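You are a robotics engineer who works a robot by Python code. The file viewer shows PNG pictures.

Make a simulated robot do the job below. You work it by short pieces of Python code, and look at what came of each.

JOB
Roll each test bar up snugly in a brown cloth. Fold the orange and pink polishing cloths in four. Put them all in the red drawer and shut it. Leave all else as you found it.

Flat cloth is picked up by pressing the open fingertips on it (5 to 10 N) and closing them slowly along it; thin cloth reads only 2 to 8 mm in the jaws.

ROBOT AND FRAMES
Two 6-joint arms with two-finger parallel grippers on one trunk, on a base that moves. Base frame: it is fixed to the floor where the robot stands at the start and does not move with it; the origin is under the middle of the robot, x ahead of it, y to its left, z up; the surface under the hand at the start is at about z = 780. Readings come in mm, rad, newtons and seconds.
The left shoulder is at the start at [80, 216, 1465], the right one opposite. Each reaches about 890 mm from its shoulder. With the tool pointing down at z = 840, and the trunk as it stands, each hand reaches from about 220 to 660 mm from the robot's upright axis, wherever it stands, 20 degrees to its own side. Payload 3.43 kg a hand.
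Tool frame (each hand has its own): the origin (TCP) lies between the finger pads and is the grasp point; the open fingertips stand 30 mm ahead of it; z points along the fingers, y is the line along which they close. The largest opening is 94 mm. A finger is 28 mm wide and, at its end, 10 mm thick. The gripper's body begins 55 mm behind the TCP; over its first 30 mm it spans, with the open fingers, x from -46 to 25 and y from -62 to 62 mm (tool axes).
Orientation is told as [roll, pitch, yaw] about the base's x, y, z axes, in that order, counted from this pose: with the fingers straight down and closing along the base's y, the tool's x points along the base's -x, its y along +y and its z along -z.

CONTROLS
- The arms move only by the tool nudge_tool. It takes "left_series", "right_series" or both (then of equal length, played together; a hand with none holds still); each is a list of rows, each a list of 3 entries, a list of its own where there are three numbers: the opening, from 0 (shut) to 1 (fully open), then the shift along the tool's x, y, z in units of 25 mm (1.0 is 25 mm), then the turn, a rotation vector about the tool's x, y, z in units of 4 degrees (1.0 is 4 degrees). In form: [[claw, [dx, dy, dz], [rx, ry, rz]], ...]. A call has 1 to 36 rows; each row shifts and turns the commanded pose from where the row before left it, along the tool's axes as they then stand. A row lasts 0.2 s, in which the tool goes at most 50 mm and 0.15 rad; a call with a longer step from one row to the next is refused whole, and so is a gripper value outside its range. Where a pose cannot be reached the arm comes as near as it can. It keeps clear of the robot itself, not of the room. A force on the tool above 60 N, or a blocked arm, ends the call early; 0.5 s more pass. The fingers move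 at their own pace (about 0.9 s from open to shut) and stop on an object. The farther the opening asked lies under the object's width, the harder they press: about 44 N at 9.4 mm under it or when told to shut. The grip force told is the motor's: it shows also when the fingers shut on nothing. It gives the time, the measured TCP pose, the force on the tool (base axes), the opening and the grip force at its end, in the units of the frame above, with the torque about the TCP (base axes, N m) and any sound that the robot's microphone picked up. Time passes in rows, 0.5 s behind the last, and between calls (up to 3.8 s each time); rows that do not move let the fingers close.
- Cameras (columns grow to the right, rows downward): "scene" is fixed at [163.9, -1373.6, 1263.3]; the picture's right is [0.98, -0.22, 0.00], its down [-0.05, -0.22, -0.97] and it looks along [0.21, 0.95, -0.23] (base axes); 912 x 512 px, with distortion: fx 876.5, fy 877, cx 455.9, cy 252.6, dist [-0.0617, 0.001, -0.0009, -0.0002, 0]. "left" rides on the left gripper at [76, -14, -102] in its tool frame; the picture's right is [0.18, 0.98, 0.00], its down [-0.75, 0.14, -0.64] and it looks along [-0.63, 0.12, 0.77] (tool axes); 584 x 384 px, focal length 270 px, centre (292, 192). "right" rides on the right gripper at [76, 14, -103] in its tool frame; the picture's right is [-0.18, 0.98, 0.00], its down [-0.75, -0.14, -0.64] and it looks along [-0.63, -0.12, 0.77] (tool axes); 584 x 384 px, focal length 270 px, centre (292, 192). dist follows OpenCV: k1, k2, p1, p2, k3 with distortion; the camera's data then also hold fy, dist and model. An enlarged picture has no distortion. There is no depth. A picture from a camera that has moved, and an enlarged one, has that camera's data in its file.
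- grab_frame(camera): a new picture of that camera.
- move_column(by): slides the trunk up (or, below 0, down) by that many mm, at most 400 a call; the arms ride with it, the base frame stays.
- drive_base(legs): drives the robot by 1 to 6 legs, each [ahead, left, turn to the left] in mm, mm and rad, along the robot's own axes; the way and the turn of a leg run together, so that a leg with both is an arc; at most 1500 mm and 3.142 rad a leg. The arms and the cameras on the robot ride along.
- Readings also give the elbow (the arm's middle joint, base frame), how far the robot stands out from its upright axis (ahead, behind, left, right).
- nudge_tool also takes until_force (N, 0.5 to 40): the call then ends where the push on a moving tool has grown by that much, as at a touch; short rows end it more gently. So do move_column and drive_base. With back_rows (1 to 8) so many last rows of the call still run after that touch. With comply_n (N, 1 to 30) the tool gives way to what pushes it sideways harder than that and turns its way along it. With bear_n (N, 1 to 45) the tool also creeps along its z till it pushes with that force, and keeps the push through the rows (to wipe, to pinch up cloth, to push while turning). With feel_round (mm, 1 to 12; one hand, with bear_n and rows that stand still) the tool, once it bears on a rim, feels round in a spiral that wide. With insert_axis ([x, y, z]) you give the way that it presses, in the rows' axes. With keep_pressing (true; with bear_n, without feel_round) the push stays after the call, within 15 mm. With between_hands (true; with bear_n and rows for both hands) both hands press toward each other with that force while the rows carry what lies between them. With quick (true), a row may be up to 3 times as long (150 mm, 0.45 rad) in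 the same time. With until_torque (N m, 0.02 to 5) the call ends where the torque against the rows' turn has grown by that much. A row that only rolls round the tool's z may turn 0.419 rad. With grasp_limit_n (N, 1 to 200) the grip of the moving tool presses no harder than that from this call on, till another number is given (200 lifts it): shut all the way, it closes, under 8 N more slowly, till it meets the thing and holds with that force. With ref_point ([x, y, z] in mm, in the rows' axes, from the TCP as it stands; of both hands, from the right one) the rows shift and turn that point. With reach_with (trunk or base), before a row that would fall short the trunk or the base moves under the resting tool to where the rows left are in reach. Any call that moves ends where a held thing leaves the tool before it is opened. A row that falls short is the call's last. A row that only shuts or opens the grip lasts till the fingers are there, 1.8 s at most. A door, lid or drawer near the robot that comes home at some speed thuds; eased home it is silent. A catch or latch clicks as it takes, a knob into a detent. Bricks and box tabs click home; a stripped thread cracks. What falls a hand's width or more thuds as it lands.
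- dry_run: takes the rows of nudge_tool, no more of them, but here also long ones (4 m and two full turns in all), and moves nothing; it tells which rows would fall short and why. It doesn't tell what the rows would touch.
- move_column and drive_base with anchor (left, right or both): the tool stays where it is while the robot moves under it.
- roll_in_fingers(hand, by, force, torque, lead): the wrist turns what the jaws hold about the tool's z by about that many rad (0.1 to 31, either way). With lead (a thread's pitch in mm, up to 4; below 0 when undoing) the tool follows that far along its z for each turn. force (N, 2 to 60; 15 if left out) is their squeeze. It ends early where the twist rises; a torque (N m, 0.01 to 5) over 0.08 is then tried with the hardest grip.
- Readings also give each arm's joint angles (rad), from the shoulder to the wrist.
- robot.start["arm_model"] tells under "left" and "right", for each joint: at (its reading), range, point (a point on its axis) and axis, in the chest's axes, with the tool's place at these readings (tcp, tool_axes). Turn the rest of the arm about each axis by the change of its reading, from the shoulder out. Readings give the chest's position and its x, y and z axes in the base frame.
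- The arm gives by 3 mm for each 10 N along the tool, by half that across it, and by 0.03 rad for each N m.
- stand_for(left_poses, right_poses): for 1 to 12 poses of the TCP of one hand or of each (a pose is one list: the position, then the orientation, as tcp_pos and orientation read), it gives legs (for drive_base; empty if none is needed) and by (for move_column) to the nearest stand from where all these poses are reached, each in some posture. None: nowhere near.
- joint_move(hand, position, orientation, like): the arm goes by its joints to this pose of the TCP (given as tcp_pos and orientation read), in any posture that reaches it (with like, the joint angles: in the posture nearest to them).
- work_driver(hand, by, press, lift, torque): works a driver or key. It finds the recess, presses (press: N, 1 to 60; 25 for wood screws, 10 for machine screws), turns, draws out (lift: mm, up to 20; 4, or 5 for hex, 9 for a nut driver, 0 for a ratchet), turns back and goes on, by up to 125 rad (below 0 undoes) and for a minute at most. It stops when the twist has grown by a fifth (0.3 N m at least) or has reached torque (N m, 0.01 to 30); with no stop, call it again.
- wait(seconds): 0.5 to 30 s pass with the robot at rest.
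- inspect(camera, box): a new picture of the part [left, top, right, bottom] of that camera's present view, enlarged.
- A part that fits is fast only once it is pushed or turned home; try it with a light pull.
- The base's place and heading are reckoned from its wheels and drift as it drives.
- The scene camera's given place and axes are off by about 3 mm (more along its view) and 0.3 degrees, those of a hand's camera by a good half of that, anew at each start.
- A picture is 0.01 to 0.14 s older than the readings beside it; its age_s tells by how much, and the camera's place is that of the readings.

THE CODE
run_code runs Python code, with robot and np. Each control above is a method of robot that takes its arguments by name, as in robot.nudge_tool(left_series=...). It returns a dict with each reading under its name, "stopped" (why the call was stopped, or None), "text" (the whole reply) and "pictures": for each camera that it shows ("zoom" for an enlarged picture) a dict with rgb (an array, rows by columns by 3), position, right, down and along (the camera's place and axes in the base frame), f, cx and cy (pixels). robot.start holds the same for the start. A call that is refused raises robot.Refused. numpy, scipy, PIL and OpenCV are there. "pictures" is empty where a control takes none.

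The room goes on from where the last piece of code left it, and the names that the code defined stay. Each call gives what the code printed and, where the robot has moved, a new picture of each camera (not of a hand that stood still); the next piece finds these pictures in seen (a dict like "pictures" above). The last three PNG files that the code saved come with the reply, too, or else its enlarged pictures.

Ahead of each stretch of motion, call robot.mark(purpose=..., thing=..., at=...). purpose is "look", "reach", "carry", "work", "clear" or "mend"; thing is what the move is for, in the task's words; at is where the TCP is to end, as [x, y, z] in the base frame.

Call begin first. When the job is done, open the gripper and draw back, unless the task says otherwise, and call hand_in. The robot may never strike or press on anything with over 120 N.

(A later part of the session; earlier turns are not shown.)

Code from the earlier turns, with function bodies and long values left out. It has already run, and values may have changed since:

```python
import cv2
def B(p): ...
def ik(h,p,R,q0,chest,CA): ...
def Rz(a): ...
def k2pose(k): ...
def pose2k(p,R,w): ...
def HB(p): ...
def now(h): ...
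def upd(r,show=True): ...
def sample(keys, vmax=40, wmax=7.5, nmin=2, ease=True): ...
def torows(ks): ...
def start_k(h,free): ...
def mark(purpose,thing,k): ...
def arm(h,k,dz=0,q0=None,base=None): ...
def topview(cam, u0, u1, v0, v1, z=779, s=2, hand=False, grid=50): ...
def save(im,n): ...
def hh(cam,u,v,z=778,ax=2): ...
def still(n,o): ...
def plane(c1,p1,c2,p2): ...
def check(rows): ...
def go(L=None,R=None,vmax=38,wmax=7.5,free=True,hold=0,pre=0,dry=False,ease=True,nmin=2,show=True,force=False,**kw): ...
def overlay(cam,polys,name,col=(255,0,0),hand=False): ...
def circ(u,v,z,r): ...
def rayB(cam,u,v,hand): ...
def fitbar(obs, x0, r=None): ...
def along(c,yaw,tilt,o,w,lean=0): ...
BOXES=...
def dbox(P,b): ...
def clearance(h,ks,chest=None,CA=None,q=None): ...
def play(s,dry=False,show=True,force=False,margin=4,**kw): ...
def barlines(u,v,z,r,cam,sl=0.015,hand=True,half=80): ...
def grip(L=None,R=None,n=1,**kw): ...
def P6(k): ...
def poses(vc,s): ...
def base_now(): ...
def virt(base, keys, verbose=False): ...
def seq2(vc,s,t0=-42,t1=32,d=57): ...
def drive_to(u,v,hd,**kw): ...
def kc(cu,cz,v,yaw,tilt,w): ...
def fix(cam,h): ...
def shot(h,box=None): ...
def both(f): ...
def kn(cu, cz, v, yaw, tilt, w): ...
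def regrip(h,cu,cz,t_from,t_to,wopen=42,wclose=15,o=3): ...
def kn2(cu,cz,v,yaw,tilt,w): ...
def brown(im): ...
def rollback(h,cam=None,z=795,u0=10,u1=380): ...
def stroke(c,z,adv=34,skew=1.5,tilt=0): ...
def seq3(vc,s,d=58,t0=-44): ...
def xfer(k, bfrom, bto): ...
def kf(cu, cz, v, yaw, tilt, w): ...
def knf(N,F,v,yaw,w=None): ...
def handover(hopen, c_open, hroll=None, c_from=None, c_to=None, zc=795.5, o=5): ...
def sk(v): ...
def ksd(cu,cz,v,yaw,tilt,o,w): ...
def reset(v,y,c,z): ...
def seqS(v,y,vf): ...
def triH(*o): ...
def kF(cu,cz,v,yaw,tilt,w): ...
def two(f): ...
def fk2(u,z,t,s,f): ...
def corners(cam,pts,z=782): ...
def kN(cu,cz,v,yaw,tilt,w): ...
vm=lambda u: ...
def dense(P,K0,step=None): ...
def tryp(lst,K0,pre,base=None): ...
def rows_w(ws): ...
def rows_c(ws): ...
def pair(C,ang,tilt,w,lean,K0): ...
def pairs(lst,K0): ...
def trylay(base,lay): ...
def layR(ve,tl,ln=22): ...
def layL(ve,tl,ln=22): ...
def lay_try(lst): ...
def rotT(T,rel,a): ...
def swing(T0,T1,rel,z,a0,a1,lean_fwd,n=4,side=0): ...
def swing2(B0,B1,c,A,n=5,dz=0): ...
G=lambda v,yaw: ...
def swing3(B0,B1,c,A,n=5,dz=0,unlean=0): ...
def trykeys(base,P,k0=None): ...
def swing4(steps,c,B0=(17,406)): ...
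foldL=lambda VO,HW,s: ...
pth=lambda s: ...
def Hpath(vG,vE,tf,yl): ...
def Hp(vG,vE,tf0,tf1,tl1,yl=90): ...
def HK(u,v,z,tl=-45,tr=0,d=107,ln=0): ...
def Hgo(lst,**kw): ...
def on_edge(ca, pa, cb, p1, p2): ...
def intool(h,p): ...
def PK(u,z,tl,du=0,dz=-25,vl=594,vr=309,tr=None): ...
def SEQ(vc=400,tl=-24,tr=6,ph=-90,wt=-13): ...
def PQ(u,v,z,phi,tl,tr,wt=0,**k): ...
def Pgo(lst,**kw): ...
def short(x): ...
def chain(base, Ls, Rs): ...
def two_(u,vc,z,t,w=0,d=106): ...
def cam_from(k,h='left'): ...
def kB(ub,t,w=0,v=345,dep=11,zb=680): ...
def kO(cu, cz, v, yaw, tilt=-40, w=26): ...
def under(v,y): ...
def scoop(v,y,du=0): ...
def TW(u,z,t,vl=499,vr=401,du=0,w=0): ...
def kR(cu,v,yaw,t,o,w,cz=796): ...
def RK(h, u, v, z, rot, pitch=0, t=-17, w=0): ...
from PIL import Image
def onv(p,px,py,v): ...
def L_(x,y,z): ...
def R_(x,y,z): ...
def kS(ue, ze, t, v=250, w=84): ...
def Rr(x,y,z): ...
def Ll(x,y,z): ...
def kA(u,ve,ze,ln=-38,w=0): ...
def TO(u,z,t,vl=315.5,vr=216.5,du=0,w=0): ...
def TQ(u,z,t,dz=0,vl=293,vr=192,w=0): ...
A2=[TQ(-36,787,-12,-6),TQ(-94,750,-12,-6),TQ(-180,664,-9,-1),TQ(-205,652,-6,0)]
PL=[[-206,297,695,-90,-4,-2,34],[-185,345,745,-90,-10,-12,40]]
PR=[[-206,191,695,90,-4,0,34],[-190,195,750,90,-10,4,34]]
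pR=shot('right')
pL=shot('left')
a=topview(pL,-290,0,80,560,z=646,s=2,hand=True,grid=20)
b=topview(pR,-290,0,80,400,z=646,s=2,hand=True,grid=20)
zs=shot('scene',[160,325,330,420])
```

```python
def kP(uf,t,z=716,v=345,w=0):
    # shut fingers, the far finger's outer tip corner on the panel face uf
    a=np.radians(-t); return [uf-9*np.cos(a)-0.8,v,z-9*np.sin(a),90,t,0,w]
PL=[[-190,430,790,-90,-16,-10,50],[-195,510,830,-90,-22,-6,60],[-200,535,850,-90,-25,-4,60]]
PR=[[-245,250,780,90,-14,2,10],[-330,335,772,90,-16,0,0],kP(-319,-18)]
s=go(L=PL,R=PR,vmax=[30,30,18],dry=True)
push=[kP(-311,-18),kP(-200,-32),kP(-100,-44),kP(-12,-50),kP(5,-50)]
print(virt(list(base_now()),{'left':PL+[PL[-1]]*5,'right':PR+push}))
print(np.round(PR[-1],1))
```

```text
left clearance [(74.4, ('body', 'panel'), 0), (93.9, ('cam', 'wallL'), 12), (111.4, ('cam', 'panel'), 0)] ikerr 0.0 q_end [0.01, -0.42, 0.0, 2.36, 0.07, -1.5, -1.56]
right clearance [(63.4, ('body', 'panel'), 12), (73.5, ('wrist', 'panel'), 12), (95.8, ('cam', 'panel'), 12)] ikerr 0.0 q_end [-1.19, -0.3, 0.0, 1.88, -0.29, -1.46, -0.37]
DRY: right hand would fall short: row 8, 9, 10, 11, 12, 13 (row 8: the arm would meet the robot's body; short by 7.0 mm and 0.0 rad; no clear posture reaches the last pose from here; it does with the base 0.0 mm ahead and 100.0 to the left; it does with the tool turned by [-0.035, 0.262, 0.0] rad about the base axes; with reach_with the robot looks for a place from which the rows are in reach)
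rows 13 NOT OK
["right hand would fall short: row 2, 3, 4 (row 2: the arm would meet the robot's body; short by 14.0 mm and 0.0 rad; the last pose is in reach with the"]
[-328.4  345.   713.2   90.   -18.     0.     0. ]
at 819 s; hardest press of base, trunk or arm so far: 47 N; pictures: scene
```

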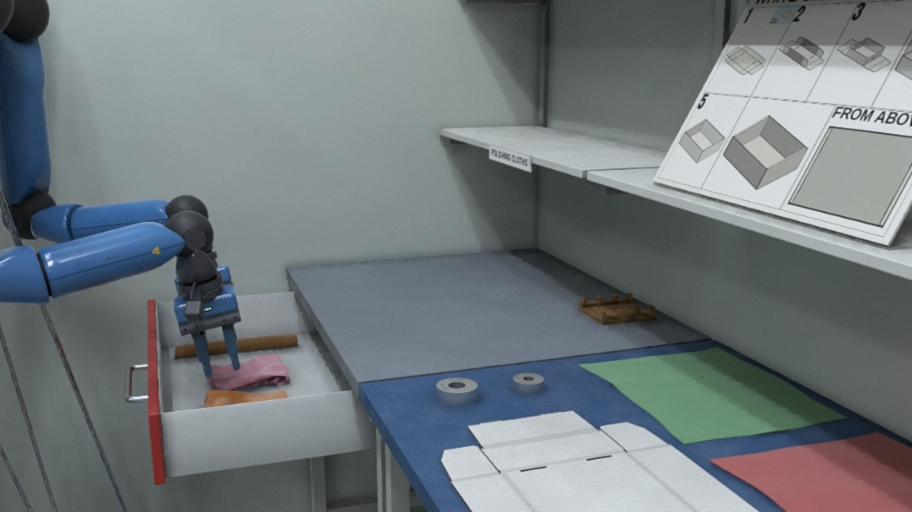

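```python
for v in (290,260,230):
  for t0 in (-18,-12):
    PR=[[-250,(195+v)/2,778,90,-12,2,10],[-328,v,768,90,t0+2,0,0],kP(-319,t0,v=v)]
    push=[kP(-311,t0,v=v),kP(-200,-30,v=v),kP(-100,-44,v=v),kP(-12,-50,v=v),kP(5,-50,v=v)]
    print(v,t0,short(virt(list(base_now()),{'left':PL+[PL[-1]]*5,'right':PR+push})))
```

```text
290 -18 ['every row is in reach']
290 -12 ['every row is in reach']
260 -18 ['every row is in reach']
260 -12 ['every row is in reach']
230 -18 ['every row is in reach']
230 -12 ['every row is in reach']
at 819 s; hardest press of base, trunk or arm so far: 47 N; pictures: scene
```

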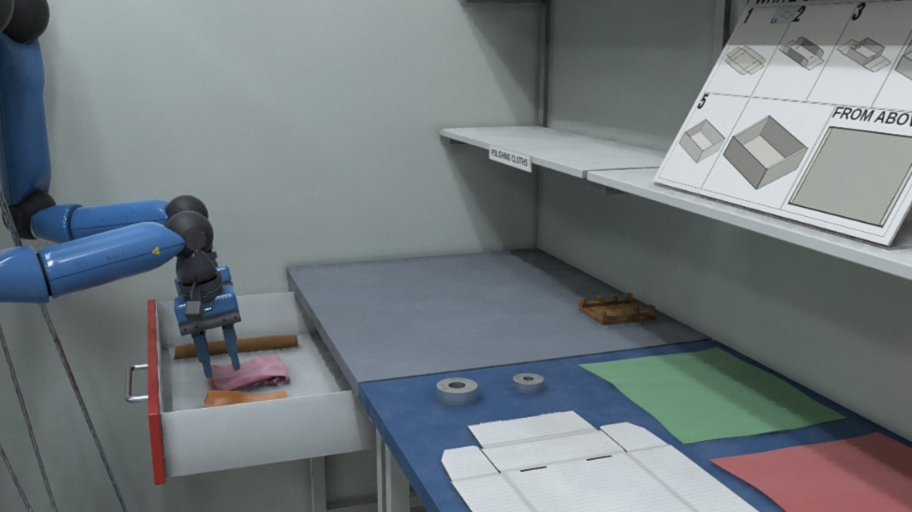

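```python
VP=255
PR=[[-255,225,782,90,-12,2,10],[-334,VP,770,90,-14,0,0],kP(-319,-16,v=VP)]
mark('reach','red drawer',PR[-1])
r=go(L=PL,R=PR,vmax=[30,26,16])
pL=shot('left'); pR=shot('right')
Image.fromarray(np.hstack([pL['rgb'],pR['rgb']])).resize((1752,576),Image.LANCZOS).save('z1.png')
a=topview(pL,-290,0,300,680,z=646,s=2.5,hand=True,grid=20); Image.fromarray(a).save('t.png')
zs=shot('scene',[100,290,340,425]); Image.fromarray(zs['rgb']).save('z3.png')
```

```text
t 822.3 stopped: None chest z 1328.5
  left [-198.9  535.4  848.8  -90.5  -24.8   -4.5   59.7] F [-1.5 -0.1 -2.7] grip 0.0
  right [-328.2  255.   712.9   89.9  -16.1    0.3    0. ] F [-0.9  1.2  0.7] grip 34.1
at 822 s; hardest press of base, trunk or arm so far: 47 N; pictures: scene, right, left, z1.png, t.png, z3.png
```

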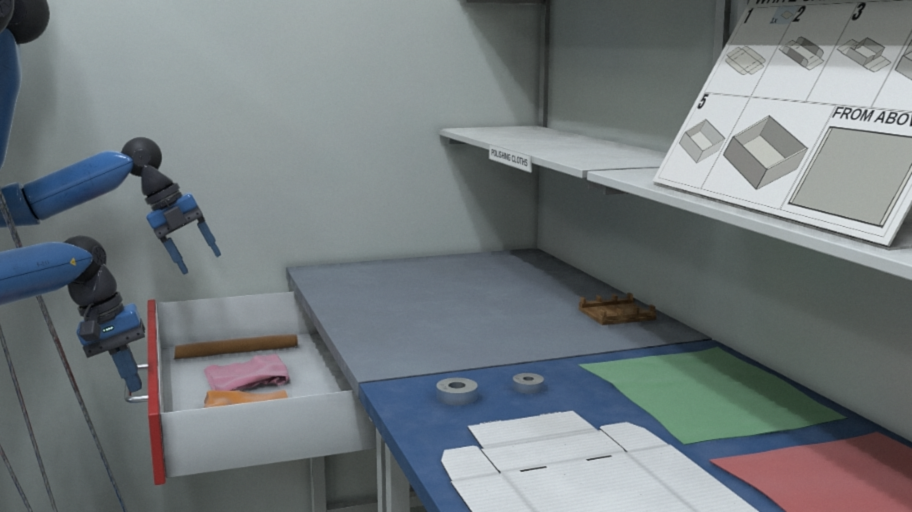

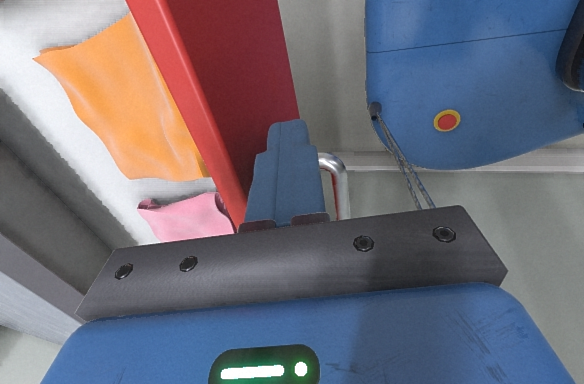

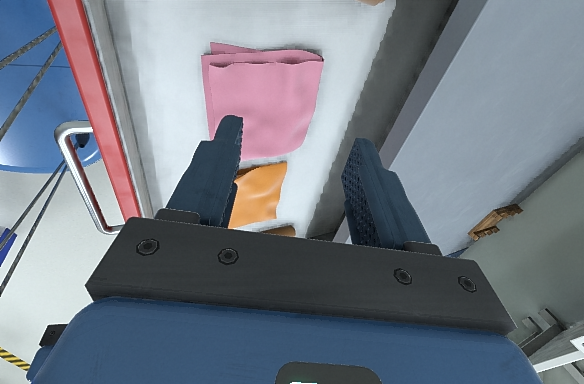

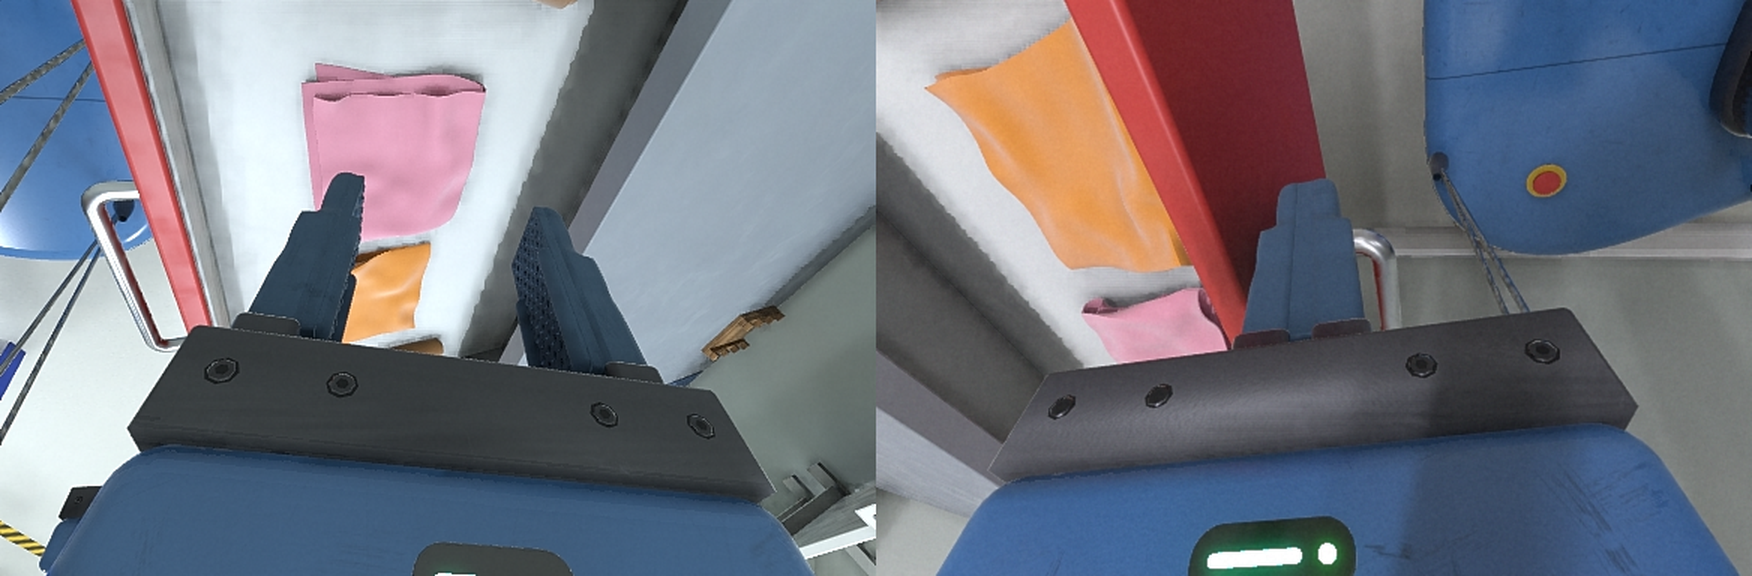

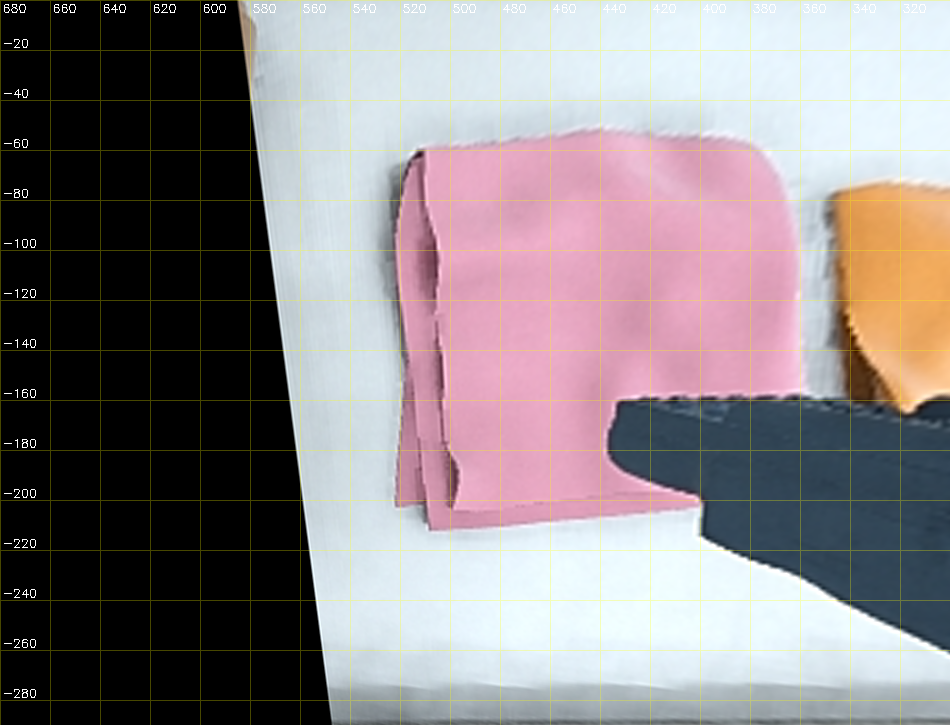

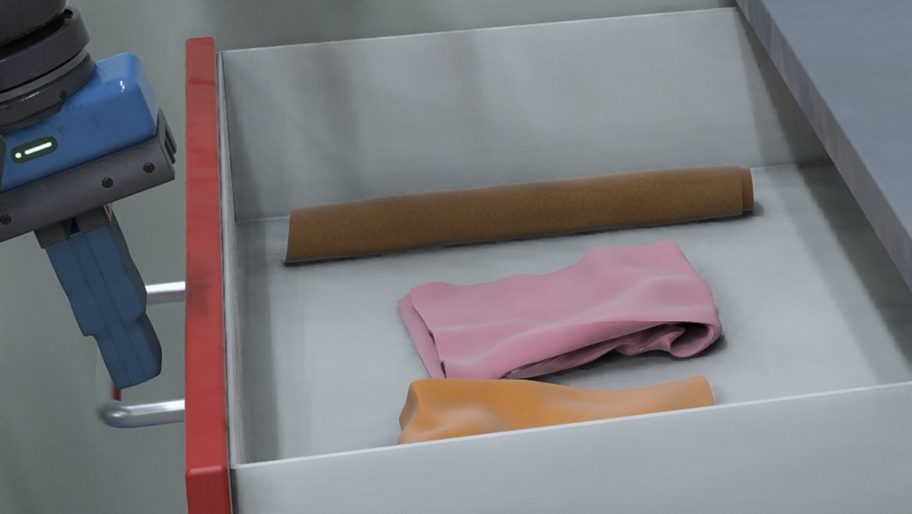

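```python
zl=shot('left',[190,30,335,125]); Image.fromarray(zl['rgb']).resize((1168,768),Image.LANCZOS).save('z1.png')
for k_ in ('panel','sideR','sideL','floor'): BOXES.pop(k_,None)
push=[kP(-305,-16,v=VP),kP(-200,-30,v=VP),kP(-100,-43,v=VP),kP(-14,-50,v=VP)]
s=go(R=push,vmax=[8,24,24,20],dry=True)
```

```text
right clearance [(49.8, ('body', 'bench'), 15), (80.3, ('wrist', 'bench'), 15), (106.5, ('cam', 'bench'), 15)] ikerr 0.0 q_end [-0.44, -0.04, 0.0, 1.39, -0.6, -0.62, -0.76]
rows 16 reach ok
at 822 s; hardest press of base, trunk or arm so far: 47 N; pictures: scene, z1.png
```

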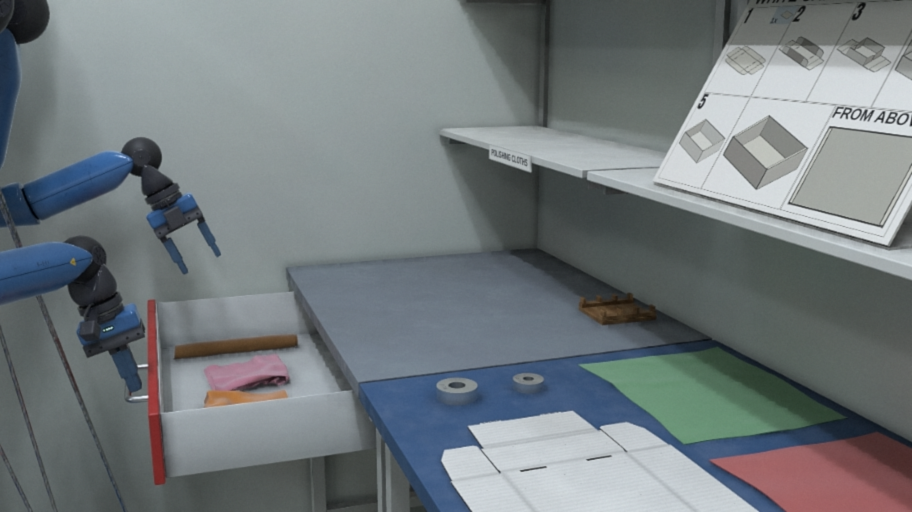

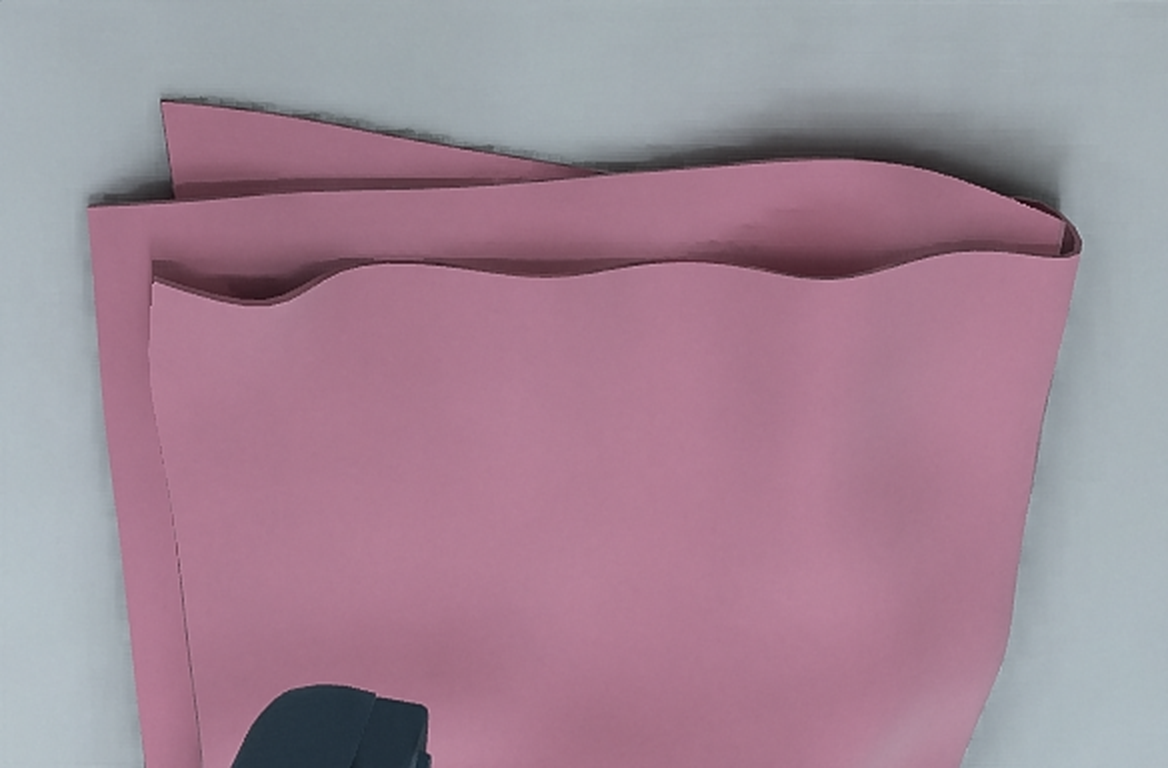

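```python
acc=[]
for i in range(4):
    zz=shot('left',[190,30,335,125]); acc.append(zz['rgb'].astype('f4'))
zz=dict(zz); zz['rgb']=np.mean(acc,0).astype('f4')
def tv(cam,u0,u1,v0,v1,z,s):
    c=dict(cam); c['rgb']=cam['rgb']; return topview(c,u0,u1,v0,v1,z=z,s=s,hand=True,grid=0)
t=tv(zz,-220,-50,400,535,648,5); g=cv2.GaussianBlur(t[...,0]+t[...,1]+t[...,2],(0,0),2.5)
m=(t[...,0]-t[...,1])>30; lo,hi=np.percentile(g[m],[6,99.5]); e=(np.clip((g-lo)/(hi-lo),0,1)*255).astype('u1')
Image.fromarray(np.hstack([np.clip(t,0,255).astype('u1'),np.stack([e]*3,-1)])).save('t.png')
zs=shot('scene',[198,348,298,404]); Image.fromarray(zs['rgb']).save('z3.png')
zr=shot('right',[125,180,245,259]); Image.fromarray(zr['rgb']).resize((1168,768),Image.LANCZOS).save('z2.png')
```

```text
at 822 s; hardest press of base, trunk or arm so far: 47 N; pictures: t.png, z3.png, z2.png
```

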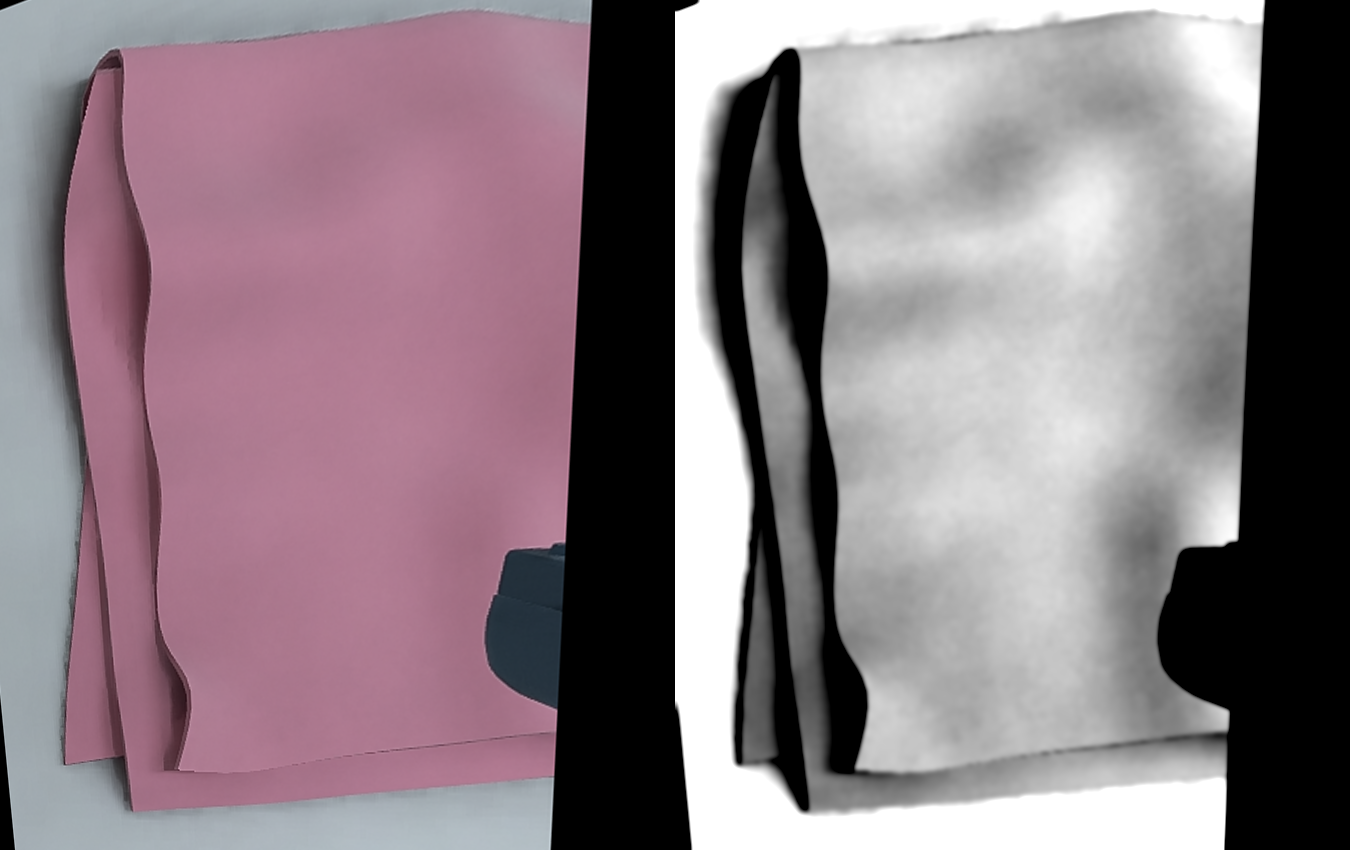

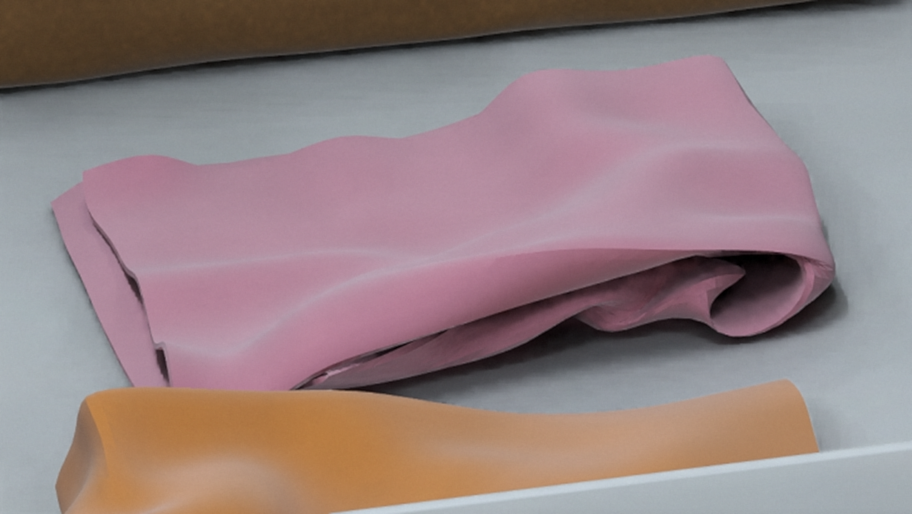

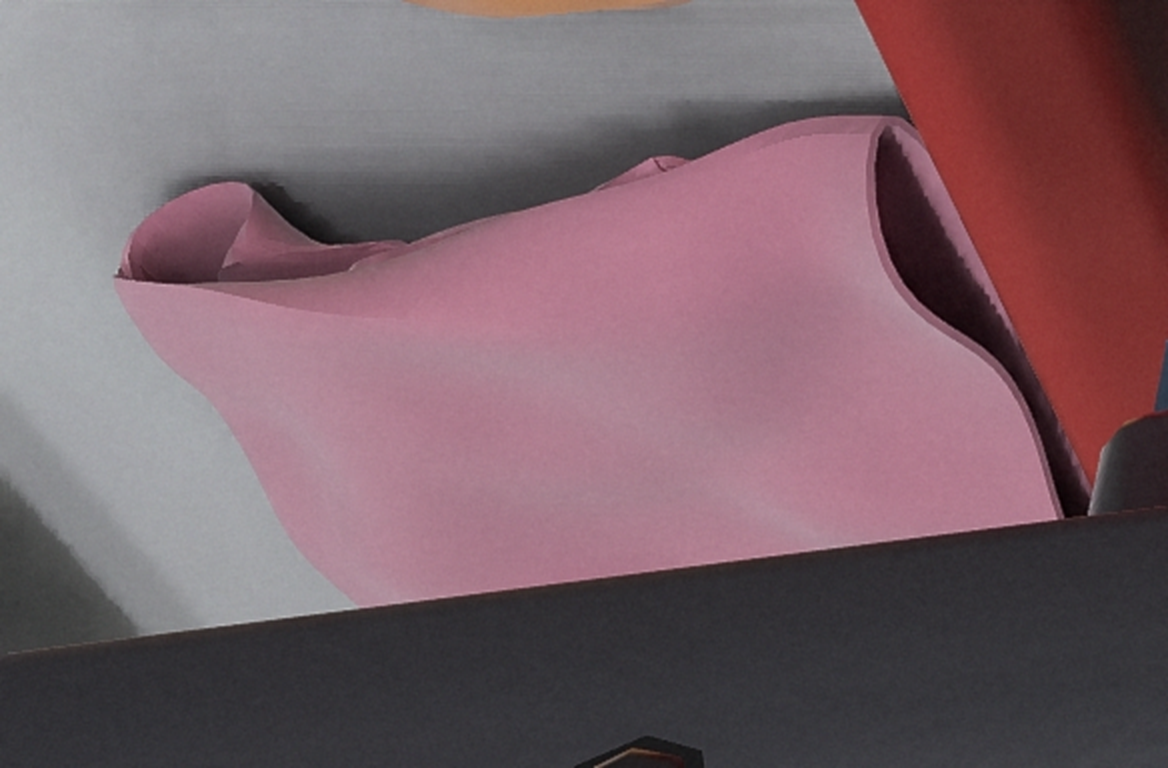

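```python
mark('work','red drawer',kP(2,-50,v=VP))
r=go(R=push,vmax=[8,24,24,20])
print([l for l in r['text'].split('\n') if 'sound' in l or 'heard' in l or 'thud' in l or 'click' in l])
zs=shot('scene',[220,250,460,470]); Image.fromarray(zs['rgb']).save('z3.png')
```

```text
t 826.0 stopped: None chest z 1328.5
  left [-200.7  535.5  849.8  -90.5  -24.9   -4.5   59.7] F [-2.4  1.  -1.7] grip 0.1
  right [-28.2 256.6 709.6  90.6 -49.6   0.5   0. ] F [-17.9   5.6   4.4] grip 33.9
[]
at 826 s; hardest press of base, trunk or arm so far: 47 N; pictures: scene, right, z3.png
```

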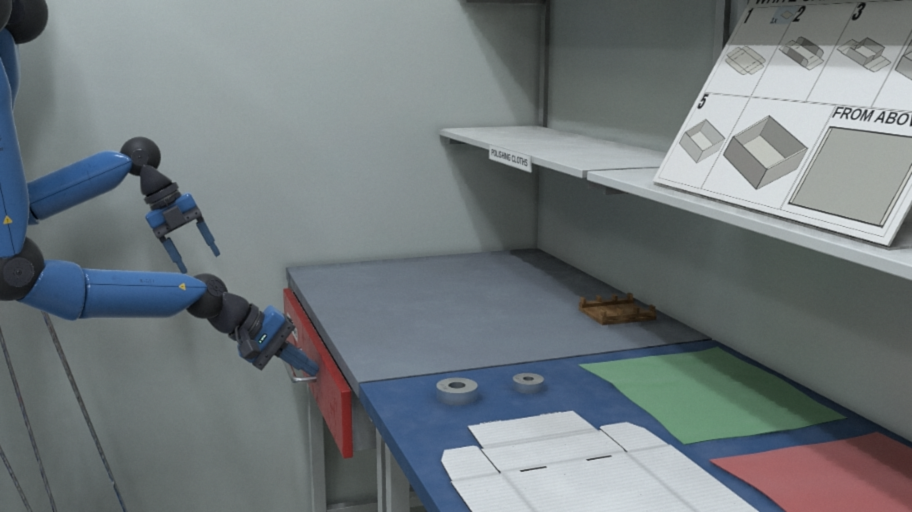

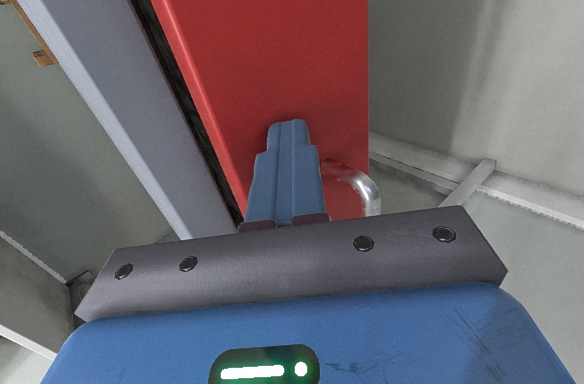

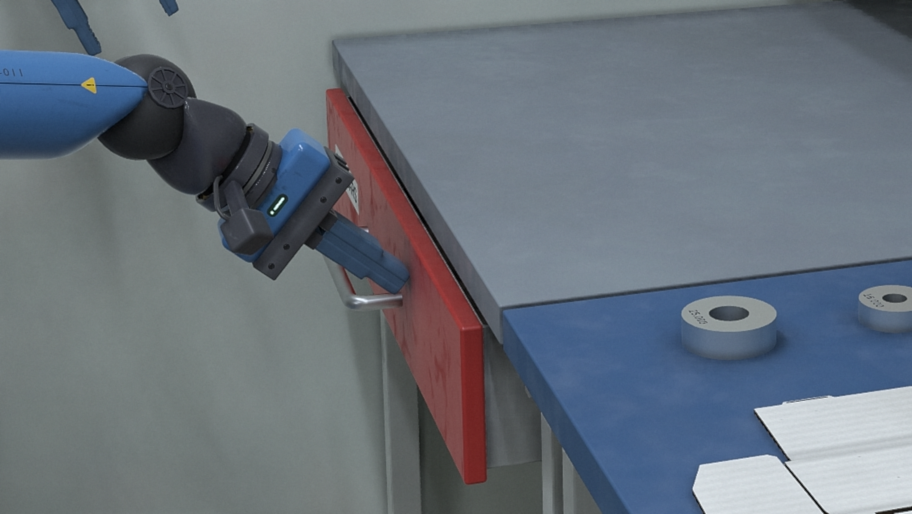

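```python
k=now('right').copy(); k[6]=0
k1=k.copy(); k1[0]+=18
k2=k.copy(); k2[0]+=33
r=go(R=[k1,k2],vmax=[4.5,2],ease=False,until_force=13)
print([l for l in r['text'].split('\n') if 'joint' not in l and 'chest' not in l])
zs=shot('scene',[220,250,460,470]); Image.fromarray(zs['rgb']).save('z3.png')
```

```text
t 828.9 stopped: stopped in row 12 (right hand): the force on the tool changed by as much as was asked; the commanded pose now lies on the row's line, as far along as the tool got chest z 1328.5
  left [-199.9  535.5  849.7  -90.5  -24.9   -4.5   59.7] F [ 0.1  1.1 -0.9] grip 0.0
  right [ -3.1 256.5 708.6  90.5 -49.4   0.3   0. ] F [-6.1  1.9  1.5] grip 33.4
  > heard: thud
['time_s: 828.9', 'left_tcp_pos: [26.3, 357.9, 876.8]', 'left_orientation: [0.435, -0.075, -1.475]', 'left_wrist_force: [0.0, 1.1, -0.9]', 'left_torque: [-0.24, -0.17, -0.17]', 'left_gripper_width: 59.7', 'left_finger_force: 0.0', 'left_elbow: [-367.0, 324.0, 982.0]', 'right_tcp_pos: [240.9, 97.4, 728.1]', 'right_orientation: [-0.862, 0.0, 1.679]', 'right_wrist_force: [-6.3, 1.3, 1.5]', 'right_torque: [0.09, 0.31, 0.16]', 'right_gripper_width: 0.0', 'right_finger_force: 33.4', 'right_elbow: [-174.0, -70.0, 967.0]', 'trunk travel left (down, up): [-660.0, 180.0]', 'robot x, y, heading: [-308.8, 115.5, 0.107]', 'stands out: [580.0, 380.0, 350.0, 360.0]', 'heard: thud', 'hardest press of base, trunk or arm so far: 47 N', 'stops so far: 2', "stopped in row 12 (right hand): the force on the tool changed by as much as was asked; the commanded pose now lies on the row's line, as far along as the tool got"]
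at 829 s; hardest press of base, trunk or arm so far: 47 N; pictures: scene, right, z3.png
```

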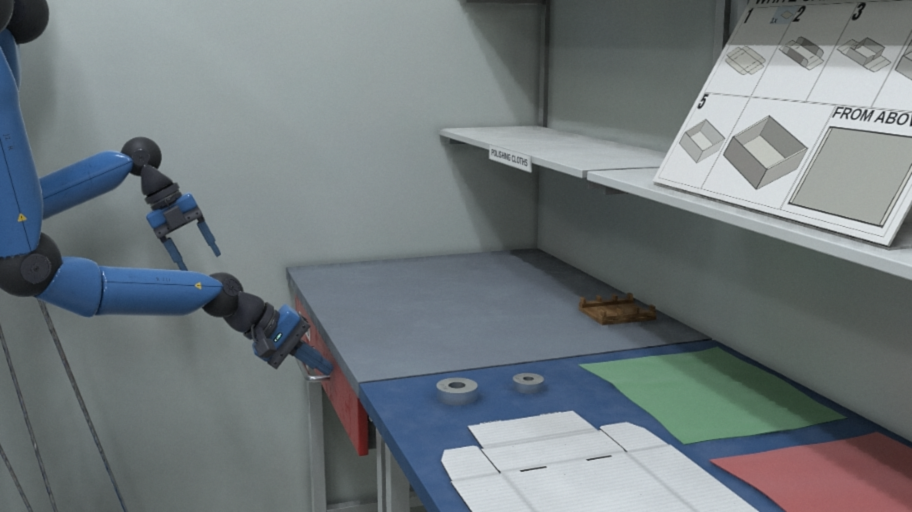

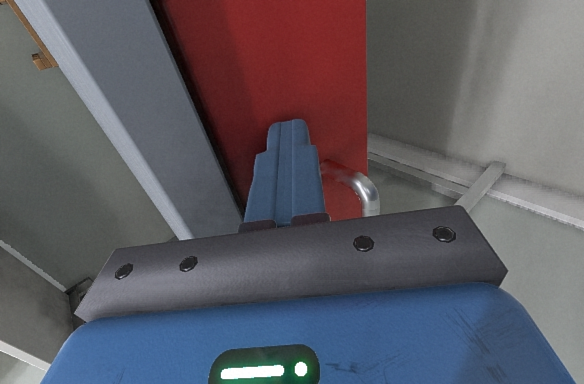

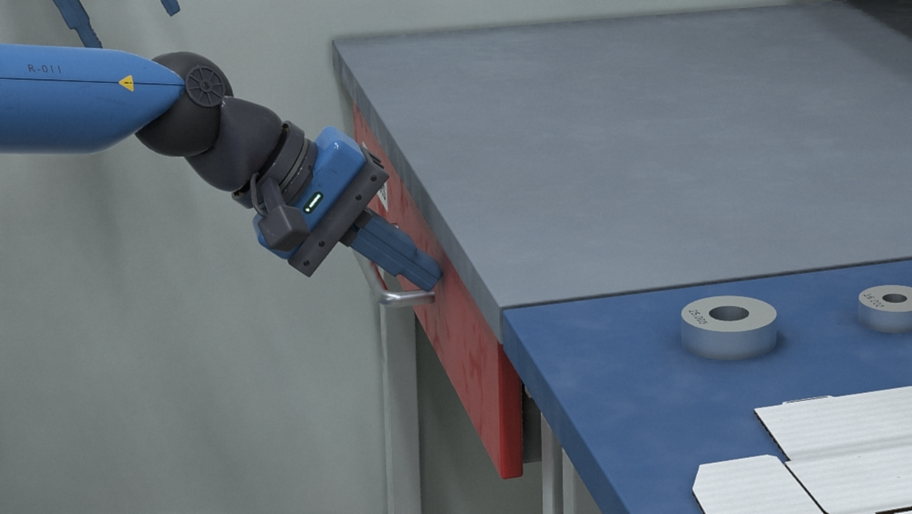

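```python
PR=[[-55,254,725,90,-47,0,10],[-190,200,835,90,-28,0,70]]
mark('clear','red drawer',PR[-1])
r=go(R=PR,vmax=[22,36])
s0=robot.start['pictures']['scene']['rgb']; s1=shot('scene')['rgb']
Image.fromarray(np.vstack([s0,s1])).save('cmp.png')
c=lambda s:np.asarray(Image.fromarray(s[250:480,270:420]).resize((600,920),Image.LANCZOS))
Image.fromarray(np.hstack([c(s0),c(s1)])).save('cmp2.png')
c=lambda s:np.asarray(Image.fromarray(s[270:420,420:690]).resize((1080,600),Image.LANCZOS))
Image.fromarray(np.vstack([c(s0),c(s1)])).save('cmp3.png')
```

```text
t 831.1 stopped: None chest z 1328.5
  left [-199.2  535.2  849.1  -90.5  -24.8   -4.5   59.7] F [-0.3  0.7 -0.6] grip 0.0
  right [-189.1  200.1  833.9   90.   -28.6   -0.1   70. ] F [-0.6 -0.8  2.7] grip 0.0
at 831 s; hardest press of base, trunk or arm so far: 47 N; pictures: scene, right, cmp.png, cmp2.png, cmp3.png
```

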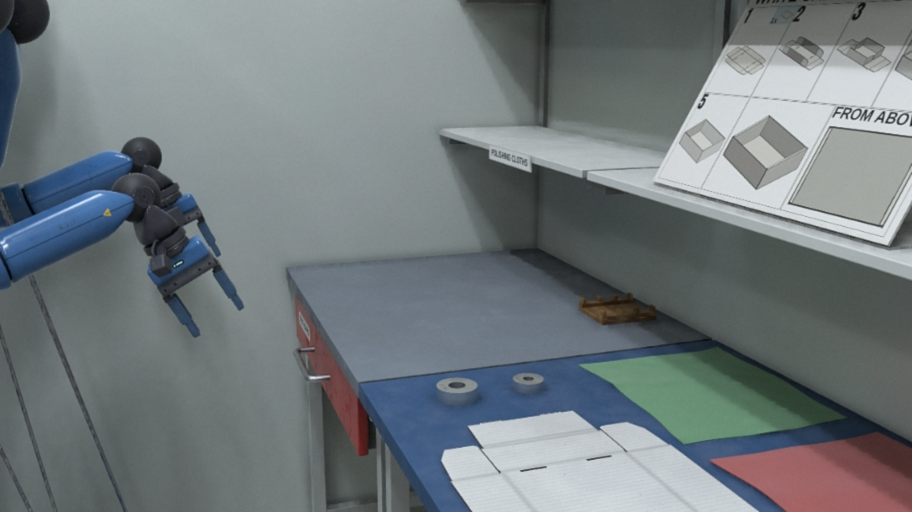

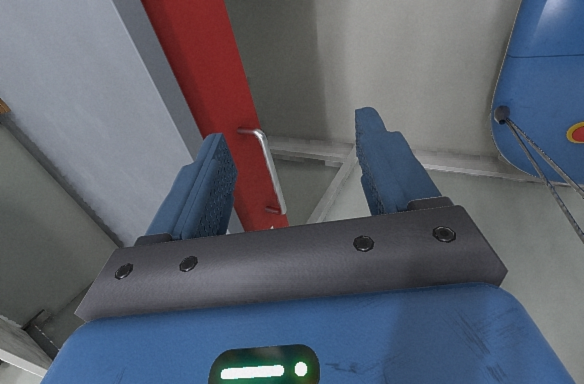

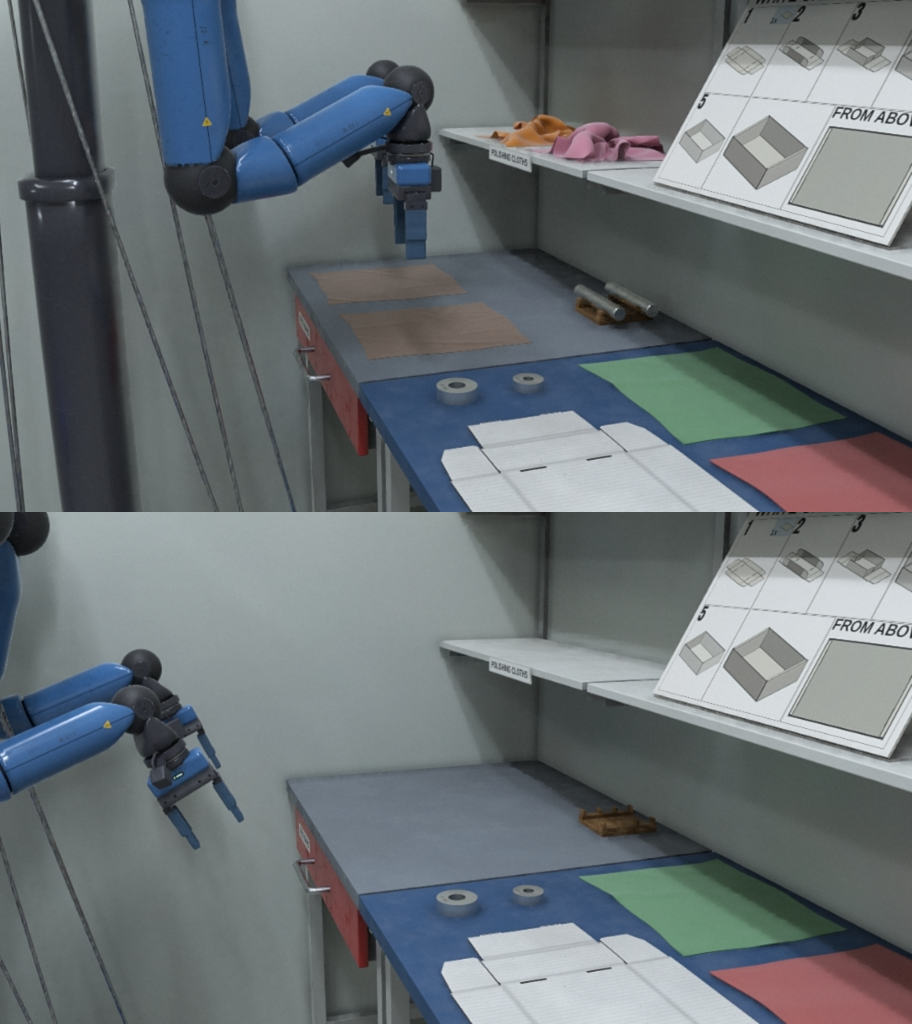

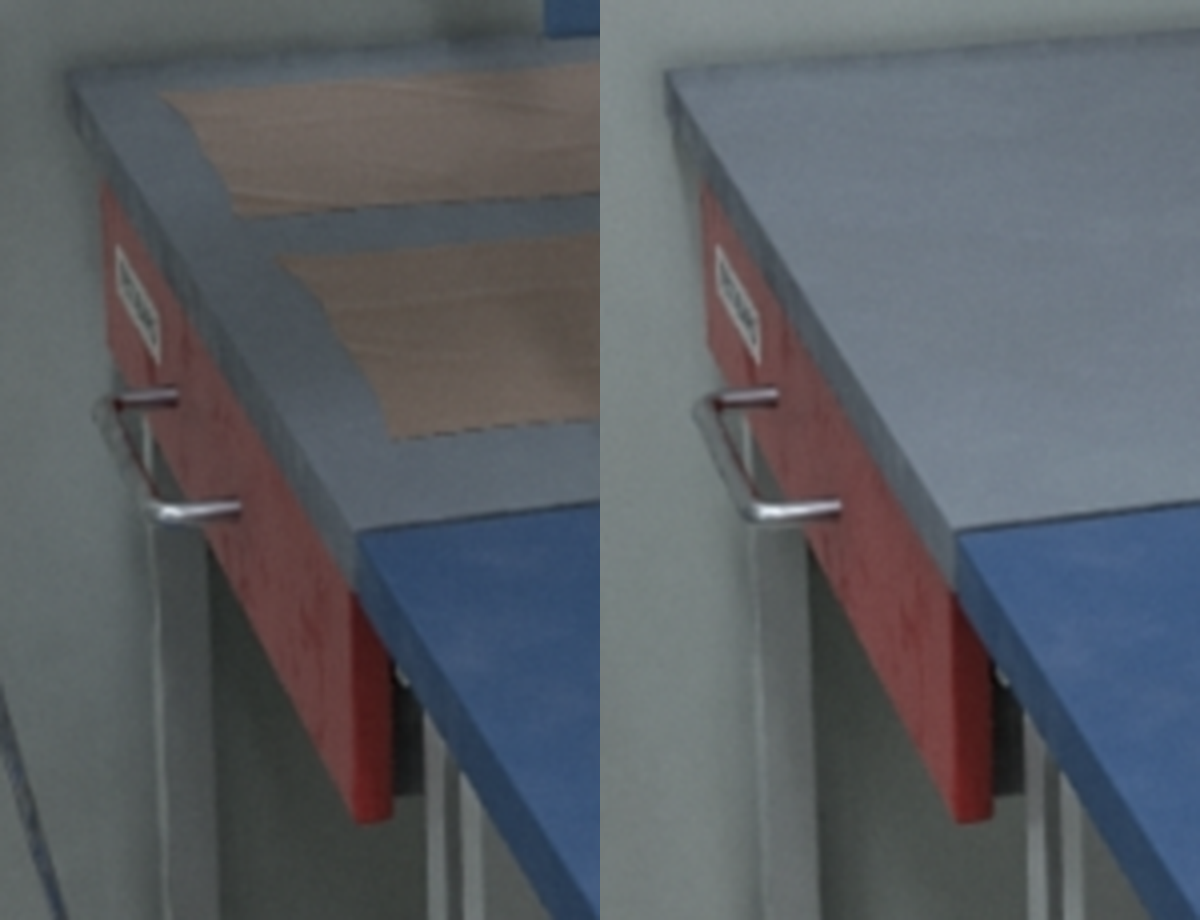

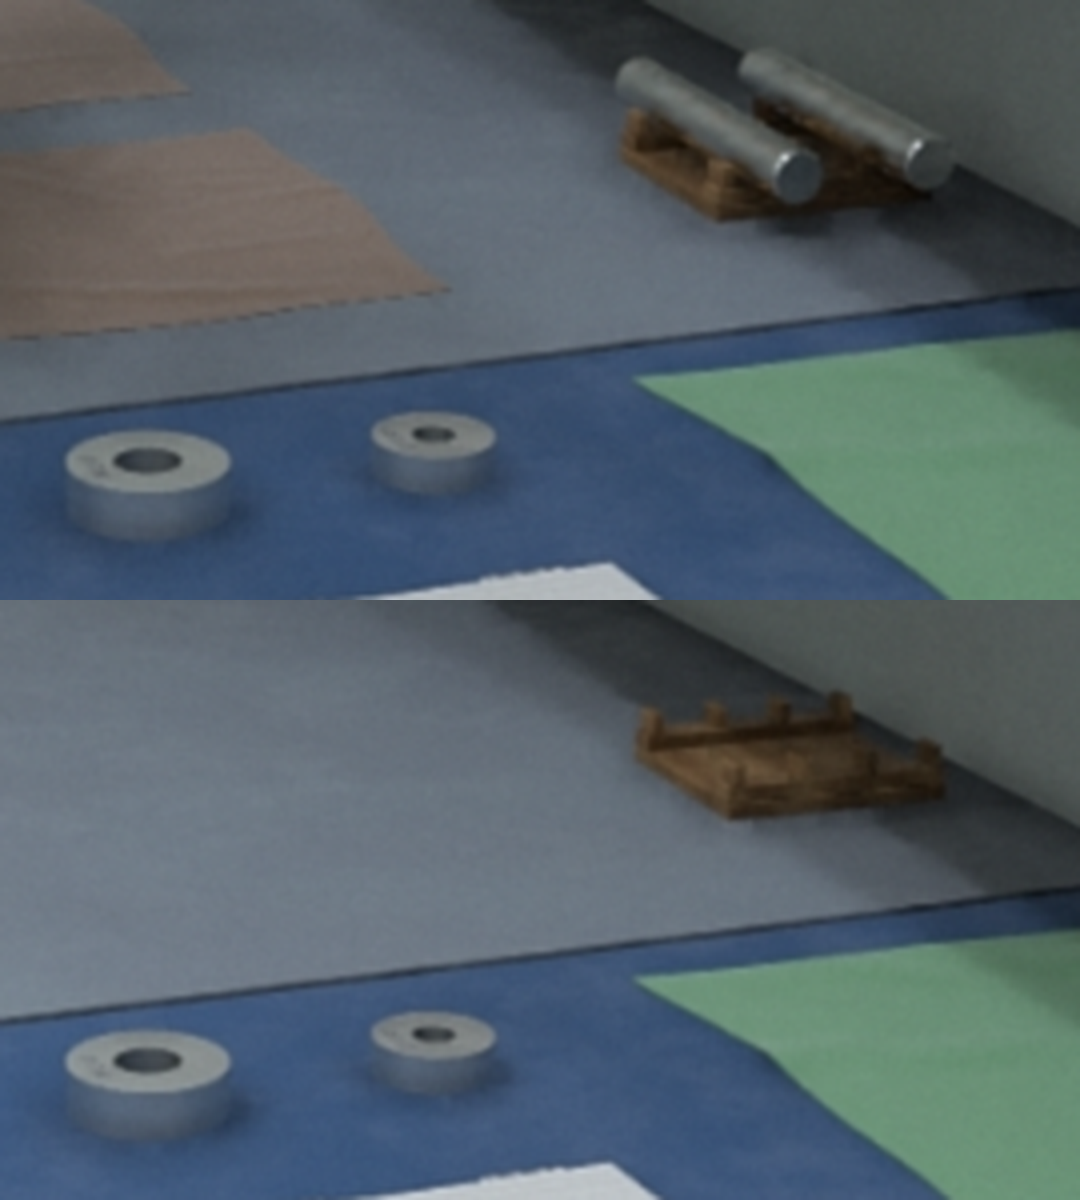

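Request:
hand_in()

```text
Handed in.
```

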